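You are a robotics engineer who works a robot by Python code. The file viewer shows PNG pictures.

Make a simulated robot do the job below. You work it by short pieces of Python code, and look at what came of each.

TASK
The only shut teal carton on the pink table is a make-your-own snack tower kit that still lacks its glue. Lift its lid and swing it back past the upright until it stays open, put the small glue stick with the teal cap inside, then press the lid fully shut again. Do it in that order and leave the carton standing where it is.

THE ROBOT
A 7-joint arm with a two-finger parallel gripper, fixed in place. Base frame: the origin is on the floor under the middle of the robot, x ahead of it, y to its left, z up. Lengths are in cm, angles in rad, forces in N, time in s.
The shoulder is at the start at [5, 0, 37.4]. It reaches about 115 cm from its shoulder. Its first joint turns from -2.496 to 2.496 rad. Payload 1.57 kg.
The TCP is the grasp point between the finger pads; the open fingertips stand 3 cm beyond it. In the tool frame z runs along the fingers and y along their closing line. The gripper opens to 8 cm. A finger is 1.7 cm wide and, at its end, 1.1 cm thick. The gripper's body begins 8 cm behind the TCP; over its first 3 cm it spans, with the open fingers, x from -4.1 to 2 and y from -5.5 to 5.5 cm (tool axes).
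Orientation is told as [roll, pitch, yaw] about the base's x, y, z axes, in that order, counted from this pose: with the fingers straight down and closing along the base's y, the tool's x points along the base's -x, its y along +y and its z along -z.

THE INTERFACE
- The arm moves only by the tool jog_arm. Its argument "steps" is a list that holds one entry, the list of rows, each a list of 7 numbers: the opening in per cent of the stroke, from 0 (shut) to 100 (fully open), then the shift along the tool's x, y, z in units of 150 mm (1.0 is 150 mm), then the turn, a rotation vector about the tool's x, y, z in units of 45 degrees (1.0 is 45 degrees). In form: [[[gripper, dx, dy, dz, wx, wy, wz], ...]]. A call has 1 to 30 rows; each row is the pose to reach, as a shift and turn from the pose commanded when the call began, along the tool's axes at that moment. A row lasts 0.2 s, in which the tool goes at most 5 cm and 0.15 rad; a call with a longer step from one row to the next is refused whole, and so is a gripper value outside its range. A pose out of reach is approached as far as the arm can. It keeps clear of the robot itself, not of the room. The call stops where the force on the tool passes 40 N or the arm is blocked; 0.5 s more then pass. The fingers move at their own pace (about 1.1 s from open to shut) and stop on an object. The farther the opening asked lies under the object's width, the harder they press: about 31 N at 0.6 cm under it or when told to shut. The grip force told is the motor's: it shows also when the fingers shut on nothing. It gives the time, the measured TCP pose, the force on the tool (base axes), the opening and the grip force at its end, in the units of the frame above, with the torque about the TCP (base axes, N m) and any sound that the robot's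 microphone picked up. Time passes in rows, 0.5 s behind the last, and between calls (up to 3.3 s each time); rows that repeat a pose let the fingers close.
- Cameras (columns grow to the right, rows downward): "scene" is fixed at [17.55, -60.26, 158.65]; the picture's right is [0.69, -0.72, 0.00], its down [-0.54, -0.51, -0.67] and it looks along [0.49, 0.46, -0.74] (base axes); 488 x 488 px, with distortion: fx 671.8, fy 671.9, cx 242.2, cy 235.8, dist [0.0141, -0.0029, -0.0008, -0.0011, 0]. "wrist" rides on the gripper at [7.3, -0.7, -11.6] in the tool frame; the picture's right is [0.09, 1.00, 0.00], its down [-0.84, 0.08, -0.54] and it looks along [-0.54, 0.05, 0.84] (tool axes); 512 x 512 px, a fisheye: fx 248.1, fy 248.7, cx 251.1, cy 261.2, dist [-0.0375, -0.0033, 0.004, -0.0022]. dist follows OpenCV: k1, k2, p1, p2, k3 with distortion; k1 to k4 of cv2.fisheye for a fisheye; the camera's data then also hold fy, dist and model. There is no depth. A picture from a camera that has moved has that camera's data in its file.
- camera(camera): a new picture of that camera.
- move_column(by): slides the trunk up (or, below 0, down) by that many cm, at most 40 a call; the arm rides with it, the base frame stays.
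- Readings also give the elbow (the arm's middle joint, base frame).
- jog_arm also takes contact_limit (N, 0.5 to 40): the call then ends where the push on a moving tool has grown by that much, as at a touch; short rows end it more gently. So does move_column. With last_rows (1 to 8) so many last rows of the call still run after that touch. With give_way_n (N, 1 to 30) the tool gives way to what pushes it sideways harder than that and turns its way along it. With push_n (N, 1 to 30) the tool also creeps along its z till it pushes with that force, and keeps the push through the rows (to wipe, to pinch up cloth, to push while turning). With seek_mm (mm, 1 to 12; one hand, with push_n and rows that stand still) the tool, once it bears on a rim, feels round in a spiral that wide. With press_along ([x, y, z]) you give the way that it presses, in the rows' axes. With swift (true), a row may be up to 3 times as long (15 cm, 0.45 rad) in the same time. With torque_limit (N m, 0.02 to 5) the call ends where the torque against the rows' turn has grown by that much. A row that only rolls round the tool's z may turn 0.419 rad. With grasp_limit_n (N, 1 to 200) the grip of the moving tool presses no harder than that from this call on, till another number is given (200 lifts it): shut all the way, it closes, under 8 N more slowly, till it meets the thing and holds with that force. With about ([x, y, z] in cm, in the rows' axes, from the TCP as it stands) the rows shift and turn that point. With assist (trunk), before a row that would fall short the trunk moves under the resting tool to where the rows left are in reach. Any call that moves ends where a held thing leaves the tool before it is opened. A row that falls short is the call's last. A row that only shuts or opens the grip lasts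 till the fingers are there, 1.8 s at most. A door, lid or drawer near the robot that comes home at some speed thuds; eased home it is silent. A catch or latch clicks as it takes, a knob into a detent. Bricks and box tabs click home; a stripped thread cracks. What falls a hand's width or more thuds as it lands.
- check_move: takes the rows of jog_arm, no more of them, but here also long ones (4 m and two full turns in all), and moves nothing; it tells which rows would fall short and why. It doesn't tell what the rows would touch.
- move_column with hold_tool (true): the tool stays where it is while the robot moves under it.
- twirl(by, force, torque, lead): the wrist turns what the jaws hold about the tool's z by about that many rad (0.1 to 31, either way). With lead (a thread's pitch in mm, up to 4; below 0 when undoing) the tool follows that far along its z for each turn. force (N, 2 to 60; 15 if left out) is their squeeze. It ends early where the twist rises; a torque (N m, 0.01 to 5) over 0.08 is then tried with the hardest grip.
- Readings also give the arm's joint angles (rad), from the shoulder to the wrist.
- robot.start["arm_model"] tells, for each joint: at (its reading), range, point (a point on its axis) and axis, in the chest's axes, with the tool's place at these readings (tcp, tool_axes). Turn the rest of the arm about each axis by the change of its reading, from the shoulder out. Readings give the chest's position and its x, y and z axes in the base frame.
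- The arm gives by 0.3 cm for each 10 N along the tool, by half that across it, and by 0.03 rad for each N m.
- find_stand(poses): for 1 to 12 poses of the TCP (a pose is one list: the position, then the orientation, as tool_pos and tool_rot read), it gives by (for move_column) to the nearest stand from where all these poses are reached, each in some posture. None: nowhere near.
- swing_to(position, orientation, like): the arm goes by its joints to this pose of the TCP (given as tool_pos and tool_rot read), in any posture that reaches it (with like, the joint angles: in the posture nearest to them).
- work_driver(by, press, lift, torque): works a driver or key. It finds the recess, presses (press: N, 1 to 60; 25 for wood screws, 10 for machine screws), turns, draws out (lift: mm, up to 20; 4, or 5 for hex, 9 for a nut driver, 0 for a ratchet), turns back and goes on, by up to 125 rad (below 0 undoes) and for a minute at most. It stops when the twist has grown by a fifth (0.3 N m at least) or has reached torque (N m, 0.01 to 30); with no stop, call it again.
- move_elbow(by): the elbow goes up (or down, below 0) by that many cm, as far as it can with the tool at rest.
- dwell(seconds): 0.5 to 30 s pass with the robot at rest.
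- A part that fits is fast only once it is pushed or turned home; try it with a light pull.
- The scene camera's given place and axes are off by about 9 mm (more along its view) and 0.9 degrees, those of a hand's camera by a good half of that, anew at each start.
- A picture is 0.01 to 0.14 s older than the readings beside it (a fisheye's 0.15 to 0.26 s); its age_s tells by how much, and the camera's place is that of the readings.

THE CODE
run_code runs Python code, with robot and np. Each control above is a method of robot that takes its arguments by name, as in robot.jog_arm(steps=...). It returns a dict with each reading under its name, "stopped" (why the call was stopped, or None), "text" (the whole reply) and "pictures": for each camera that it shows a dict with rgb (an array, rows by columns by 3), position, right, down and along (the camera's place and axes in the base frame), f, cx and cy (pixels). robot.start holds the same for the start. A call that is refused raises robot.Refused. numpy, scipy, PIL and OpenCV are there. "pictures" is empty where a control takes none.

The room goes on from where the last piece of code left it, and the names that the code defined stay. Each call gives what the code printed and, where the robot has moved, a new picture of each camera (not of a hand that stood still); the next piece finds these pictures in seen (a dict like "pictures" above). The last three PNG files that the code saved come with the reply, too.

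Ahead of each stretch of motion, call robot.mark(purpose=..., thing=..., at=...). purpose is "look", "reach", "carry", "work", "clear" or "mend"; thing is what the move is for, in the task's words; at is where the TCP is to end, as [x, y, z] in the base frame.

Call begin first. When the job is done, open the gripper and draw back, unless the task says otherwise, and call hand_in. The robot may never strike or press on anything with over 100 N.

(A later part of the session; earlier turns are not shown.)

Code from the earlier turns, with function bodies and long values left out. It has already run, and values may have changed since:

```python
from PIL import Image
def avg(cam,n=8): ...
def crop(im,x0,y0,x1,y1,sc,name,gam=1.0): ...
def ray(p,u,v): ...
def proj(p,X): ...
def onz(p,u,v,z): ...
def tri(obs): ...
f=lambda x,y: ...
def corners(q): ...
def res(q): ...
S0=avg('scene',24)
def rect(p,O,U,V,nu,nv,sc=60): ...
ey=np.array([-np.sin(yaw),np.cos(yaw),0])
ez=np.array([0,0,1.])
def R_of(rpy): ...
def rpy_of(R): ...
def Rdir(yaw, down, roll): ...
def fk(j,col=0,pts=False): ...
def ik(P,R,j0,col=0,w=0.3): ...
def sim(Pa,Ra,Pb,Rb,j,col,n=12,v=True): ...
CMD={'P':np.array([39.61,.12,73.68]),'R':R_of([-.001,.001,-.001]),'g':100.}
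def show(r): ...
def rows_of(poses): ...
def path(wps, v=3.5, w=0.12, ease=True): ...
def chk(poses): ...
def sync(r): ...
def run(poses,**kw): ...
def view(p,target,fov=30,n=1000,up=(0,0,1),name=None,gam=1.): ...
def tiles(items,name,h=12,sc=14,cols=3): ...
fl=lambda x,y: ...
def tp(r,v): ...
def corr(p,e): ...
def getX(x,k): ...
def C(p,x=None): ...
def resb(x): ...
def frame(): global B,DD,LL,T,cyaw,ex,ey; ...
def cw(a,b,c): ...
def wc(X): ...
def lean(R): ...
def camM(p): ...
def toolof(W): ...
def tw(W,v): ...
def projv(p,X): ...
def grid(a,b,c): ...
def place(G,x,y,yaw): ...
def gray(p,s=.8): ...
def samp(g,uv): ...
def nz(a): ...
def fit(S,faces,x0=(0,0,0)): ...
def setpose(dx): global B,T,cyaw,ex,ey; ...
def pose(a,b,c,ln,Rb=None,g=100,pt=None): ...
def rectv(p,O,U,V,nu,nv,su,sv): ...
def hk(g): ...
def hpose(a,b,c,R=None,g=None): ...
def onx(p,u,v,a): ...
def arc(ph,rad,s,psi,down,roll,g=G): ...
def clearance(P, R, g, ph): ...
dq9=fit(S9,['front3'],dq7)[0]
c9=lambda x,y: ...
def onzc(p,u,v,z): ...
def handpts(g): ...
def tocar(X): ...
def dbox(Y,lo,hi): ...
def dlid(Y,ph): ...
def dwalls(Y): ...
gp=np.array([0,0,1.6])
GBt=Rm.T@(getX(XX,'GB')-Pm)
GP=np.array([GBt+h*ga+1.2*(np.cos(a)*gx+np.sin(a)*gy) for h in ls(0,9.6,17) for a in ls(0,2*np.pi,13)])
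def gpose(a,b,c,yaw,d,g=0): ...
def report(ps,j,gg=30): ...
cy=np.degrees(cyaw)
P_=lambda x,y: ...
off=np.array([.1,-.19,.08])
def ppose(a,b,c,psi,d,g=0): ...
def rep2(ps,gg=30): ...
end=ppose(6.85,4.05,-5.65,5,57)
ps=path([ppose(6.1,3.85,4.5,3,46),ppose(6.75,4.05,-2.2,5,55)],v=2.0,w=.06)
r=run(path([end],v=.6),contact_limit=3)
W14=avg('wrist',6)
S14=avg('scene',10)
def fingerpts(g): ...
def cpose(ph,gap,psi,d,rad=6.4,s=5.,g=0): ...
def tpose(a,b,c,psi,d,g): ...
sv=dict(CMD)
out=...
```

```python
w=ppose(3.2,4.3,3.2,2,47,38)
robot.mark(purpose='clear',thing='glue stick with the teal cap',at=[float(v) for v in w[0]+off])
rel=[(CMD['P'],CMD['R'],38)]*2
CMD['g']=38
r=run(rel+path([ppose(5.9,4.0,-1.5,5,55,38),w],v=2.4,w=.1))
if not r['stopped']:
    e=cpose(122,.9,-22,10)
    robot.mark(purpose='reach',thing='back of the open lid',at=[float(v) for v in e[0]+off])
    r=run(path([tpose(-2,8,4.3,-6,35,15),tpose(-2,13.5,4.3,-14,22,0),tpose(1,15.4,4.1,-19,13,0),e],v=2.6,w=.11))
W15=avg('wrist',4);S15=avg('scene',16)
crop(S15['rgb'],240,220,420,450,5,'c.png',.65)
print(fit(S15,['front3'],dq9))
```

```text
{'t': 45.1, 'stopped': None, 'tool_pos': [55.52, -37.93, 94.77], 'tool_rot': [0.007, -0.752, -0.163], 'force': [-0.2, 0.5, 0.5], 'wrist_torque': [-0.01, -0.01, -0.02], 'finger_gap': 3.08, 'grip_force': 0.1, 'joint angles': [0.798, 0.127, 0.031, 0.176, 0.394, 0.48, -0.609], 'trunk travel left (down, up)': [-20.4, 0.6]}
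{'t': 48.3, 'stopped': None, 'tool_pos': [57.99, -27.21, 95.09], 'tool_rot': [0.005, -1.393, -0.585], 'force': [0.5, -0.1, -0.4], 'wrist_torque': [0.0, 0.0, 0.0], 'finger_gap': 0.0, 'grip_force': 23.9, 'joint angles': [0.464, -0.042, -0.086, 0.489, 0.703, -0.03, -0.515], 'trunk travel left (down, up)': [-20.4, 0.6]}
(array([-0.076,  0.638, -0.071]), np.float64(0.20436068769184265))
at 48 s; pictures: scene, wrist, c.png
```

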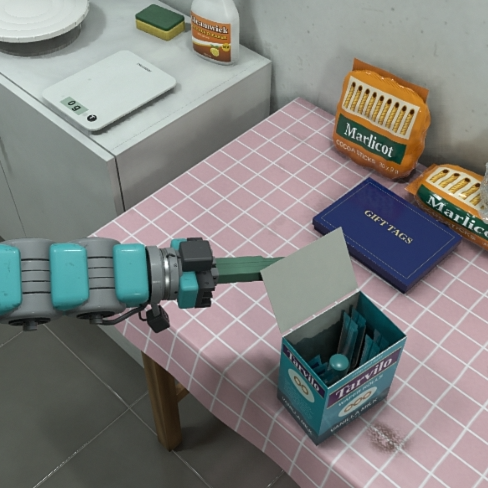

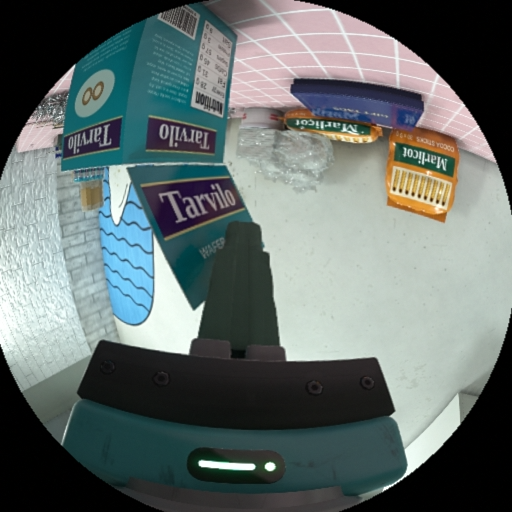

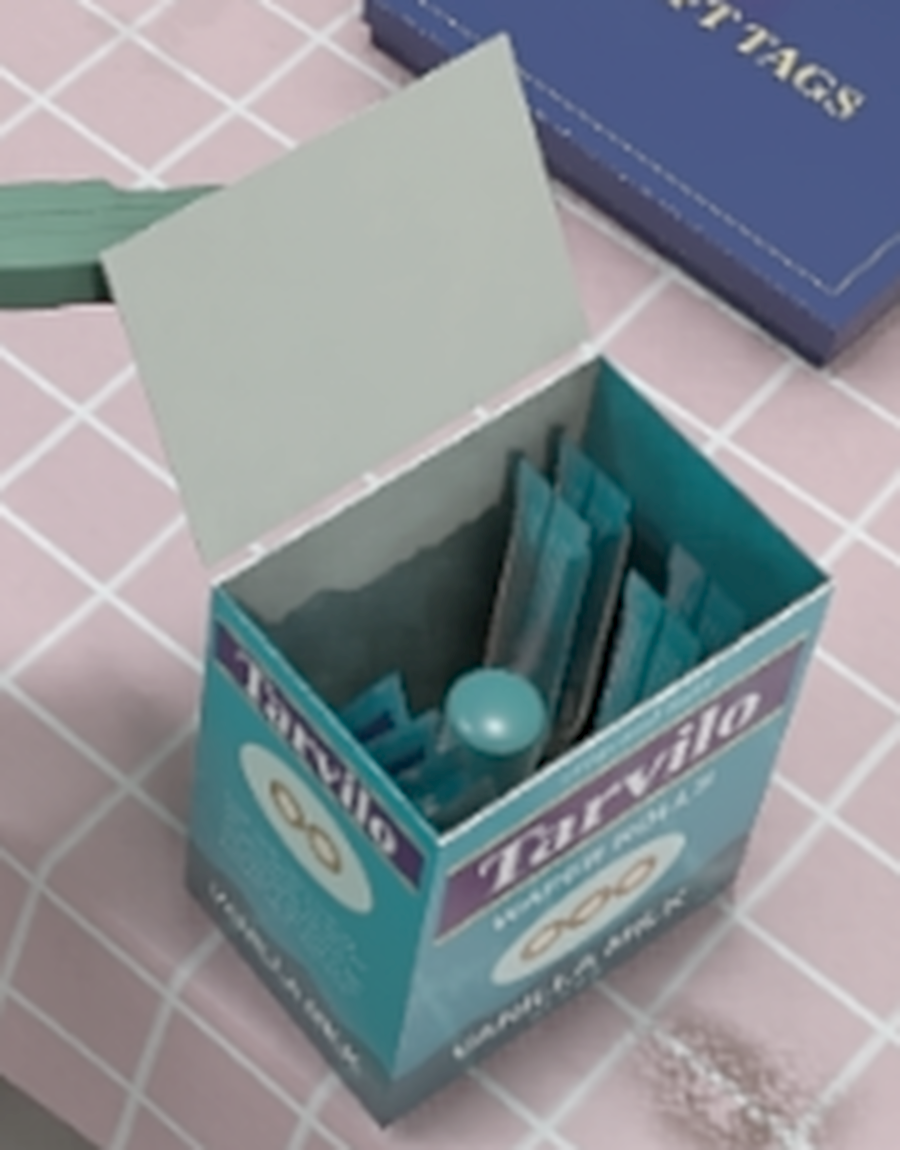

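```python
phs=[120,115,107,98,89,80,71,62,53,44,35,26,18,12,8,6]
ps=[cpose(122,.45,-22,10)]+[cpose(p,0,np.interp(p,[0,120],[-14,-22]),np.interp(p,[0,120],[32,10]),s=np.interp(p,[0,120],[5.8,5])) for p in phs]
for (P,R,g),p in zip(ps[1:],phs):
    H_=handpts(0);Y=tocar(H_[H_[:,2]<-2]@R.T+P+off);print(p,round(dlid(Y,p),2),round(dwalls(Y),2),end=' | ')
t=robot.check_move(steps=[rows_of(ps)])['text'];print(t)
fin=cpose(0,0,-14,32,s=5.8)
if 'every row' in t:
    robot.mark(purpose='work',thing='lid of the teal carton',at=[float(v) for v in fin[0]+off])
    r=run(ps)
    P0=CMD['P'].copy();Rk=CMD['R']
    r=run([(P0-ez*.1*i,Rk,0) for i in range(1,13)],contact_limit=2.5);r16=r
W16=avg('wrist',8);S16=avg('scene',8)
Y=tocar(fingerpts(0)@toolof(W16)[1].T+toolof(W16)[0]);print(Y[np.argmin(Y[:,2])],wc(C(W16)['position']))
_=view(C(W16),cw(0,4,0),60,name='a.png')
crop(S16['rgb'],260,270,420,450,6,'c.png')
print(fit(S16,['front3'],dq9))
```

```text
120 0.75 7.08 | 115 0.81 7.08 | 107 0.92 7.08 | 98 1.06 7.11 | 89 1.21 7.15 | 80 1.38 7.22 | 71 1.54 7.3 | 62 1.72 7.23 | 53 1.9 7.01 | 44 2.07 6.61 | 35 2.24 6.06 | 26 2.43 5.39 | 18 2.61 4.73 | 12 2.74 4.18 | 8 2.81 3.8 | 6 2.84 3.6 | every row is in reach
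{'t': 52.7, 'stopped': None, 'tool_pos': [56.54, -39.34, 93.49], 'tool_rot': [0.01, -1.035, -0.453], 'force': [0.0, -0.8, 0.3], 'wrist_torque': [0.0, -0.02, 0.02], 'finger_gap': 0.0, 'grip_force': 24.4, 'joint angles': [0.857, 0.049, -0.051, 0.335, 0.621, 0.239, -0.609], 'trunk travel left (down, up)': [-20.4, 0.6]}
resync, err 0.29884372099861173
{'t': 55.4, 'stopped': "stopped in row 11: the force on the tool changed by as much as was asked; the commanded pose now lies on the row's line, as far along as the tool got", 'tool_pos': [56.53, -39.29, 92.55], 'tool_rot': [0.008, -1.037, -0.456], 'force': [-0.5, -0.1, 0.4], 'wrist_torque': [-0.03, 0.02, 0.04], 'finger_gap': 0.0, 'grip_force': 24.3, 'joint angles': [0.845, 0.047, -0.044, 0.346, 0.618, 0.229, -0.625], 'trunk travel left (down, up)': [-20.4, 0.6]}
[ 5.414  2.194 -0.028] [-9.843  6.571  1.977]
(array([-0.078,  0.637, -0.07 ]), np.float64(0.2092138982158012))
at 55 s; pictures: scene, wrist, a.png, c.png
```

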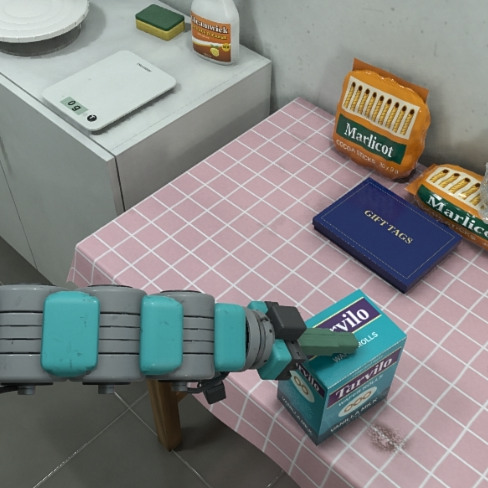

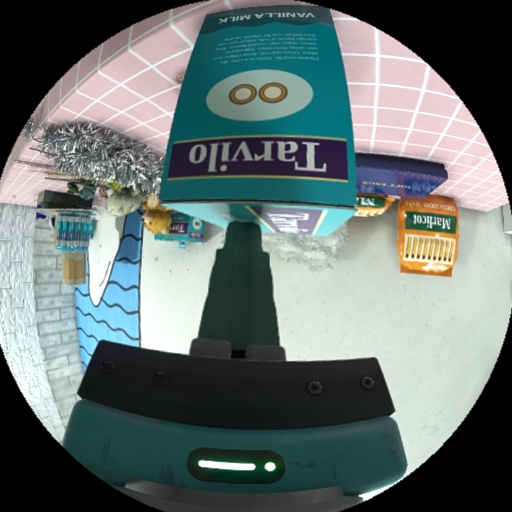

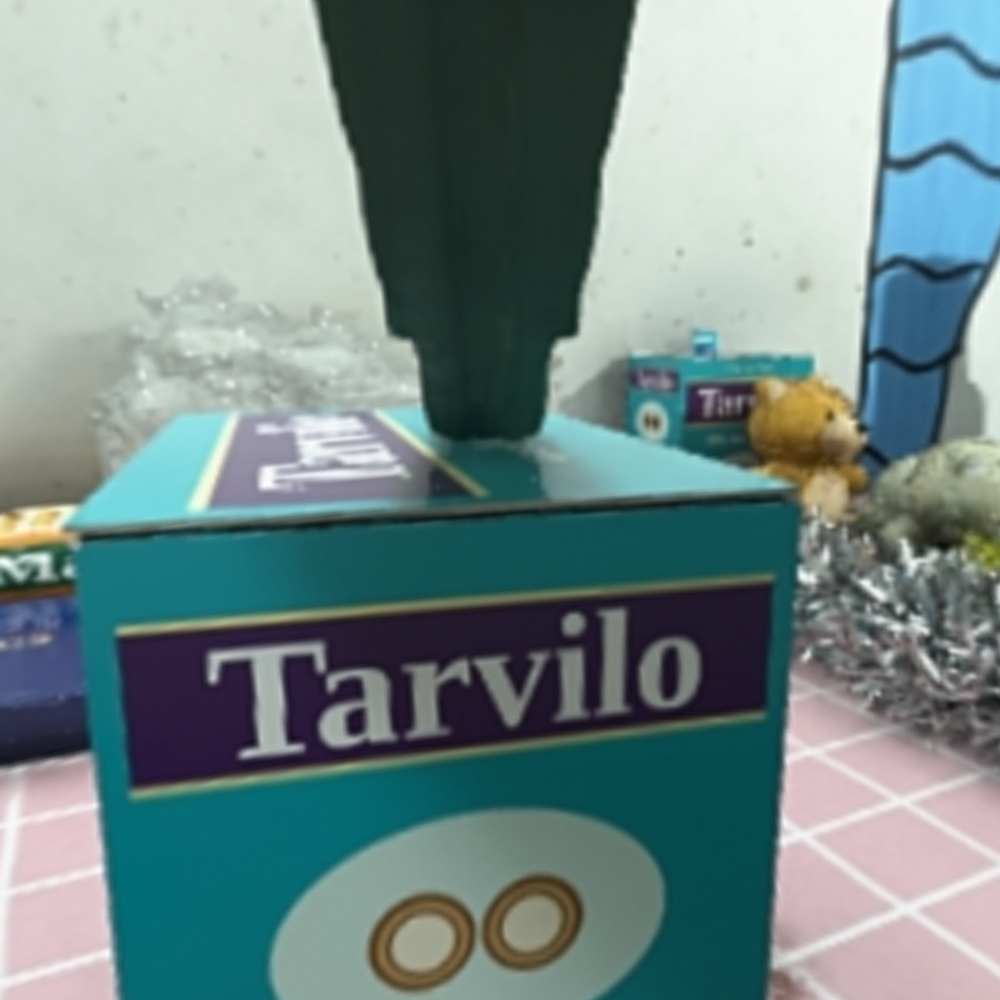

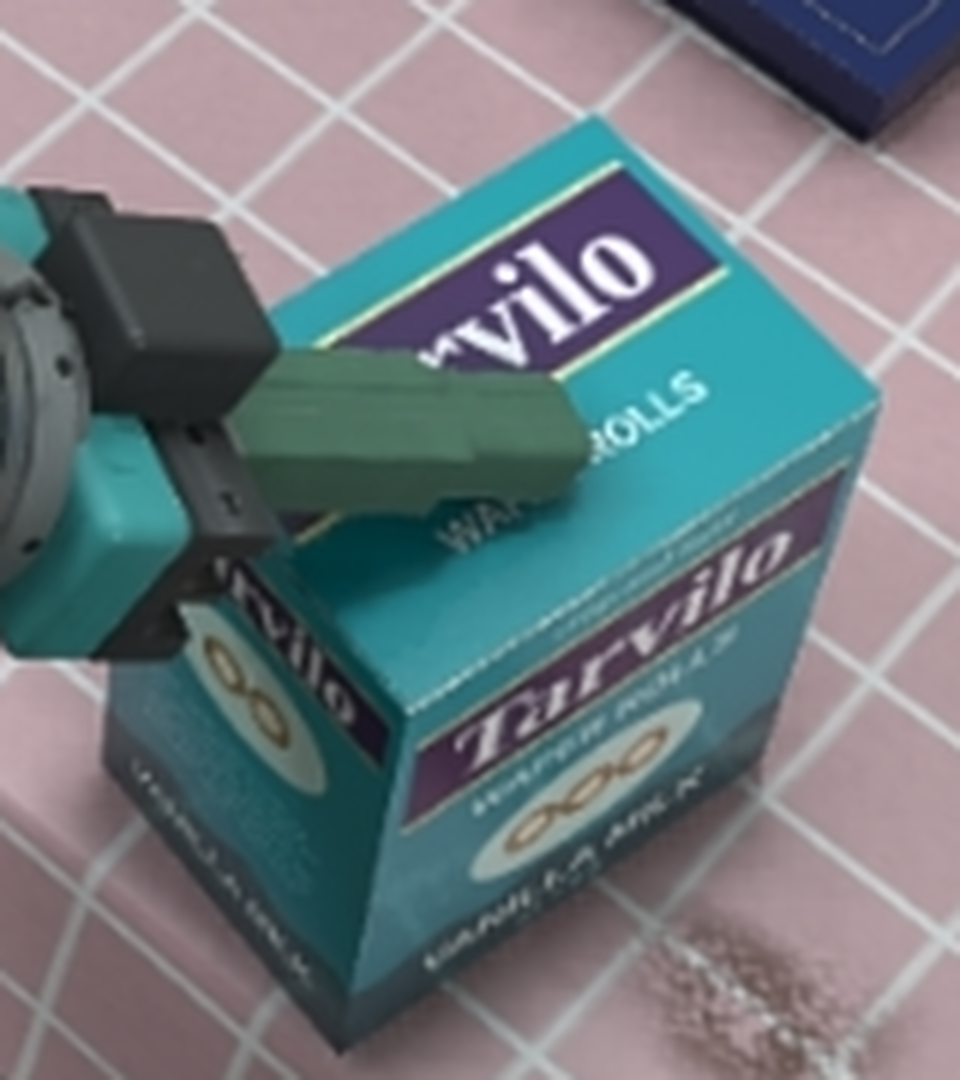

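```python
P0=CMD['P'].copy();Rk=CMD['R'];h=Rk[:,2]*[1,1,0];h/=np.linalg.norm(h)
Pe=P0+6*ez-16*h+np.array([0,2,0])
robot.mark(purpose='clear',thing='teal carton',at=[float(v) for v in Pe])
r=run(path([(P0+2.2*ez-.6*h,Rk,10),(Pe,Rk,100)],v=2.6))
W17=avg('wrist',8);S17=avg('scene',12)
print('top',fit(S17,['top'],dq9),'walls',fit(S17,['front3'],dq9))
_=view(C(W17),cw(0,4,-2),35,name='a.png')
Image.fromarray(np.hstack([S0['rgb'],S17['rgb']])).resize((1952,976),Image.BICUBIC).save('b.png')
```

```text
{'t': 59.0, 'stopped': None, 'tool_pos': [41.98, -30.32, 98.7], 'tool_rot': [0.003, -1.03, -0.449], 'force': [-0.3, 0.7, 0.4], 'wrist_torque': [0.02, 0.0, 0.0], 'finger_gap': 7.96, 'grip_force': 0.1, 'joint angles': [0.885, -0.087, 0.028, 0.405, 0.445, 0.286, -0.576], 'trunk travel left (down, up)': [-20.4, 0.6]}
top (array([-0.092,  0.643, -0.07 ]), np.float64(0.08522257992506549)) walls (array([-0.079,  0.637, -0.07 ]), np.float64(0.21205010212531455))
at 59 s; pictures: scene, wrist, a.png, b.png
```

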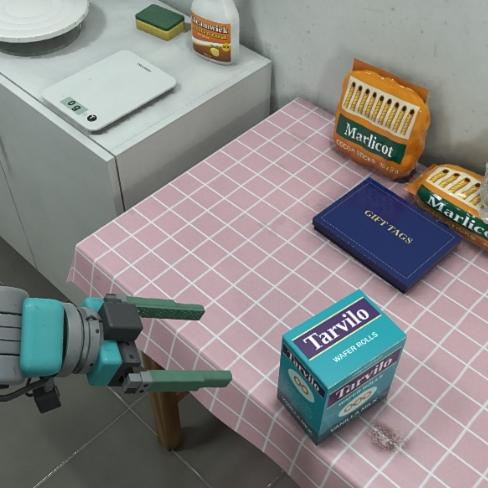

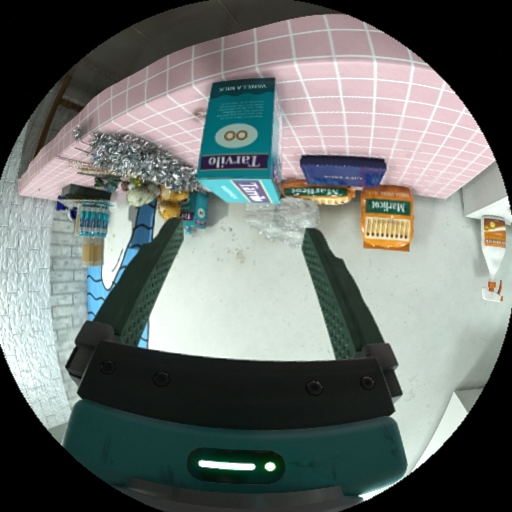

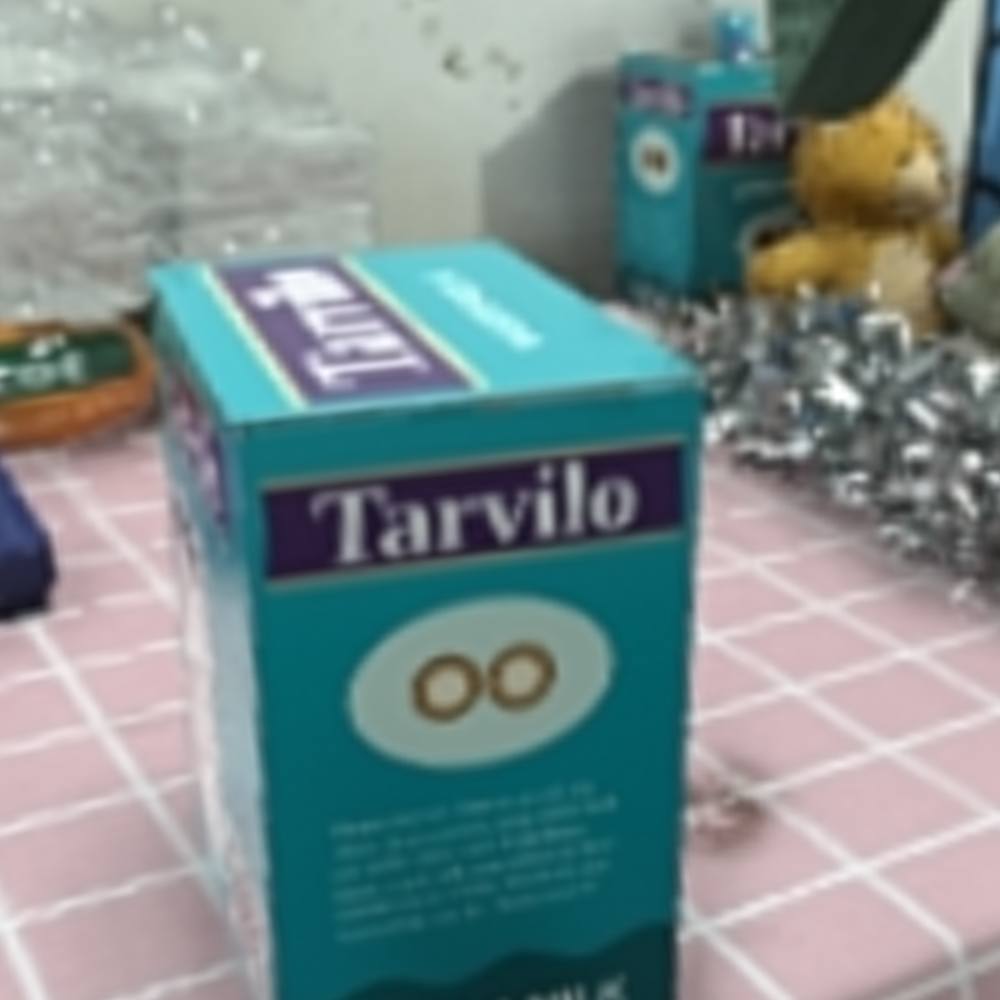

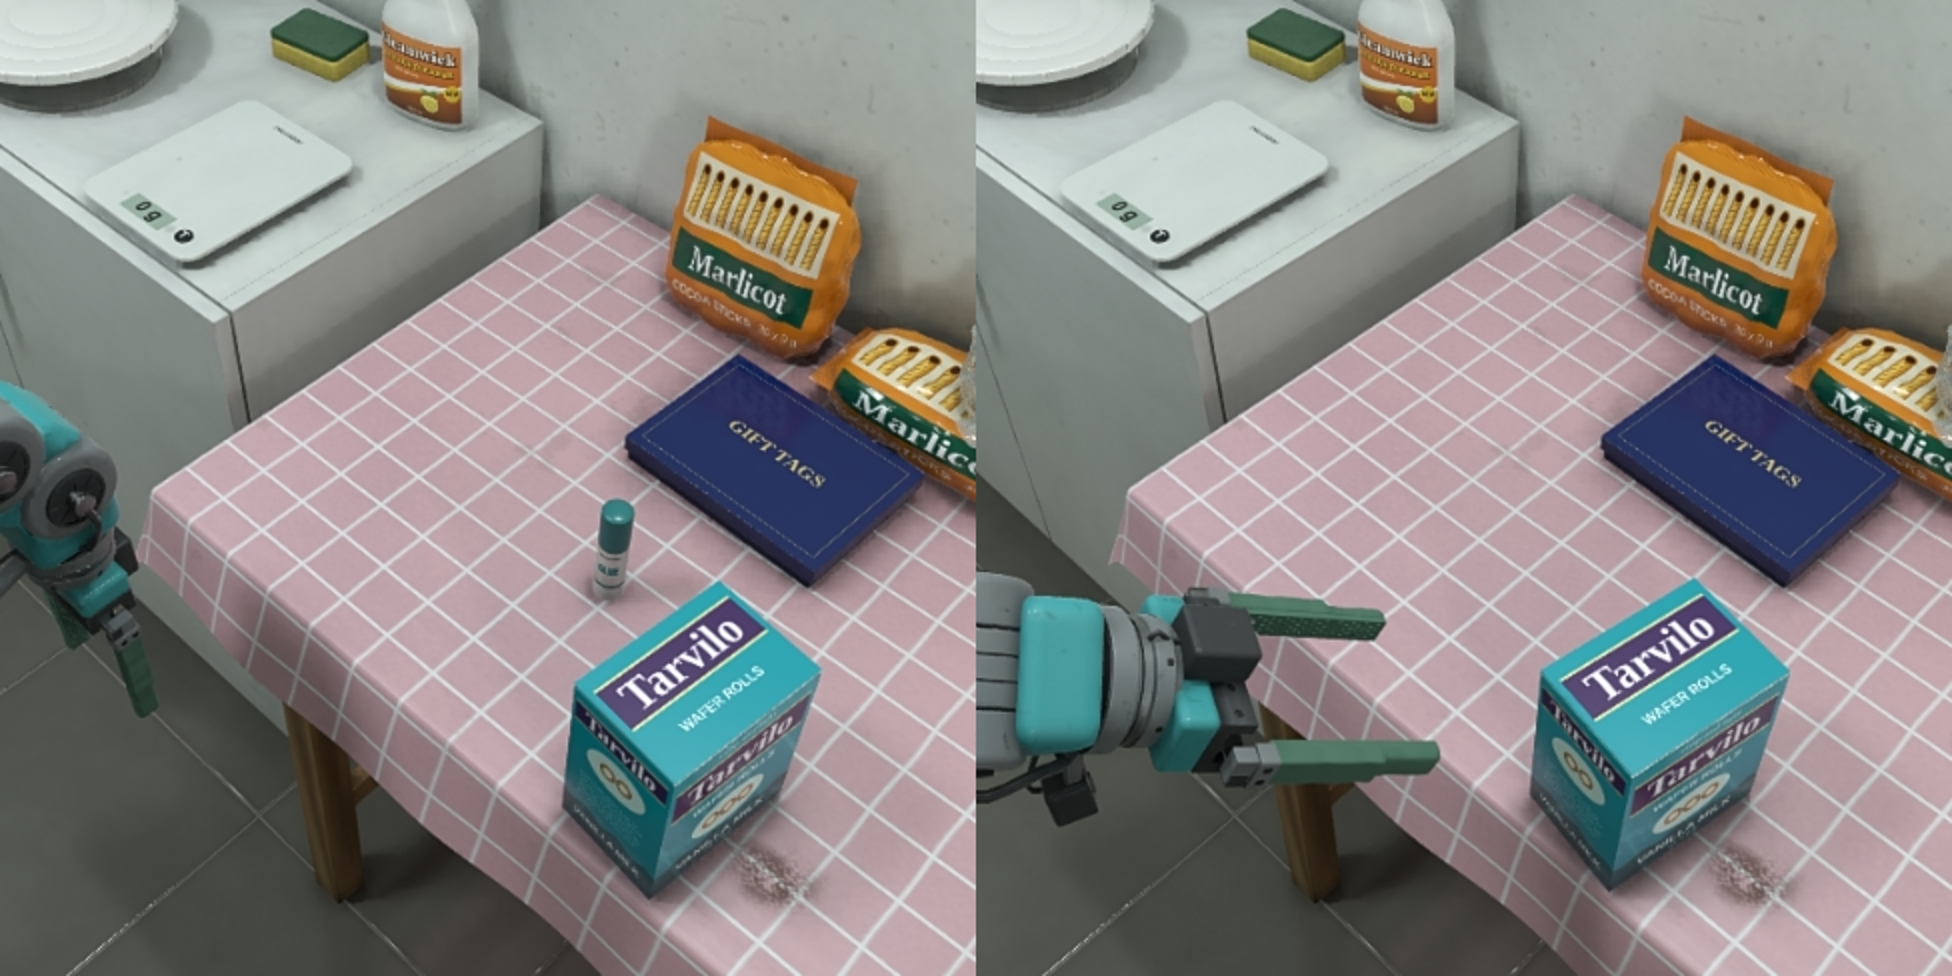

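Request:
hand_in()

```text
Handed in.
```

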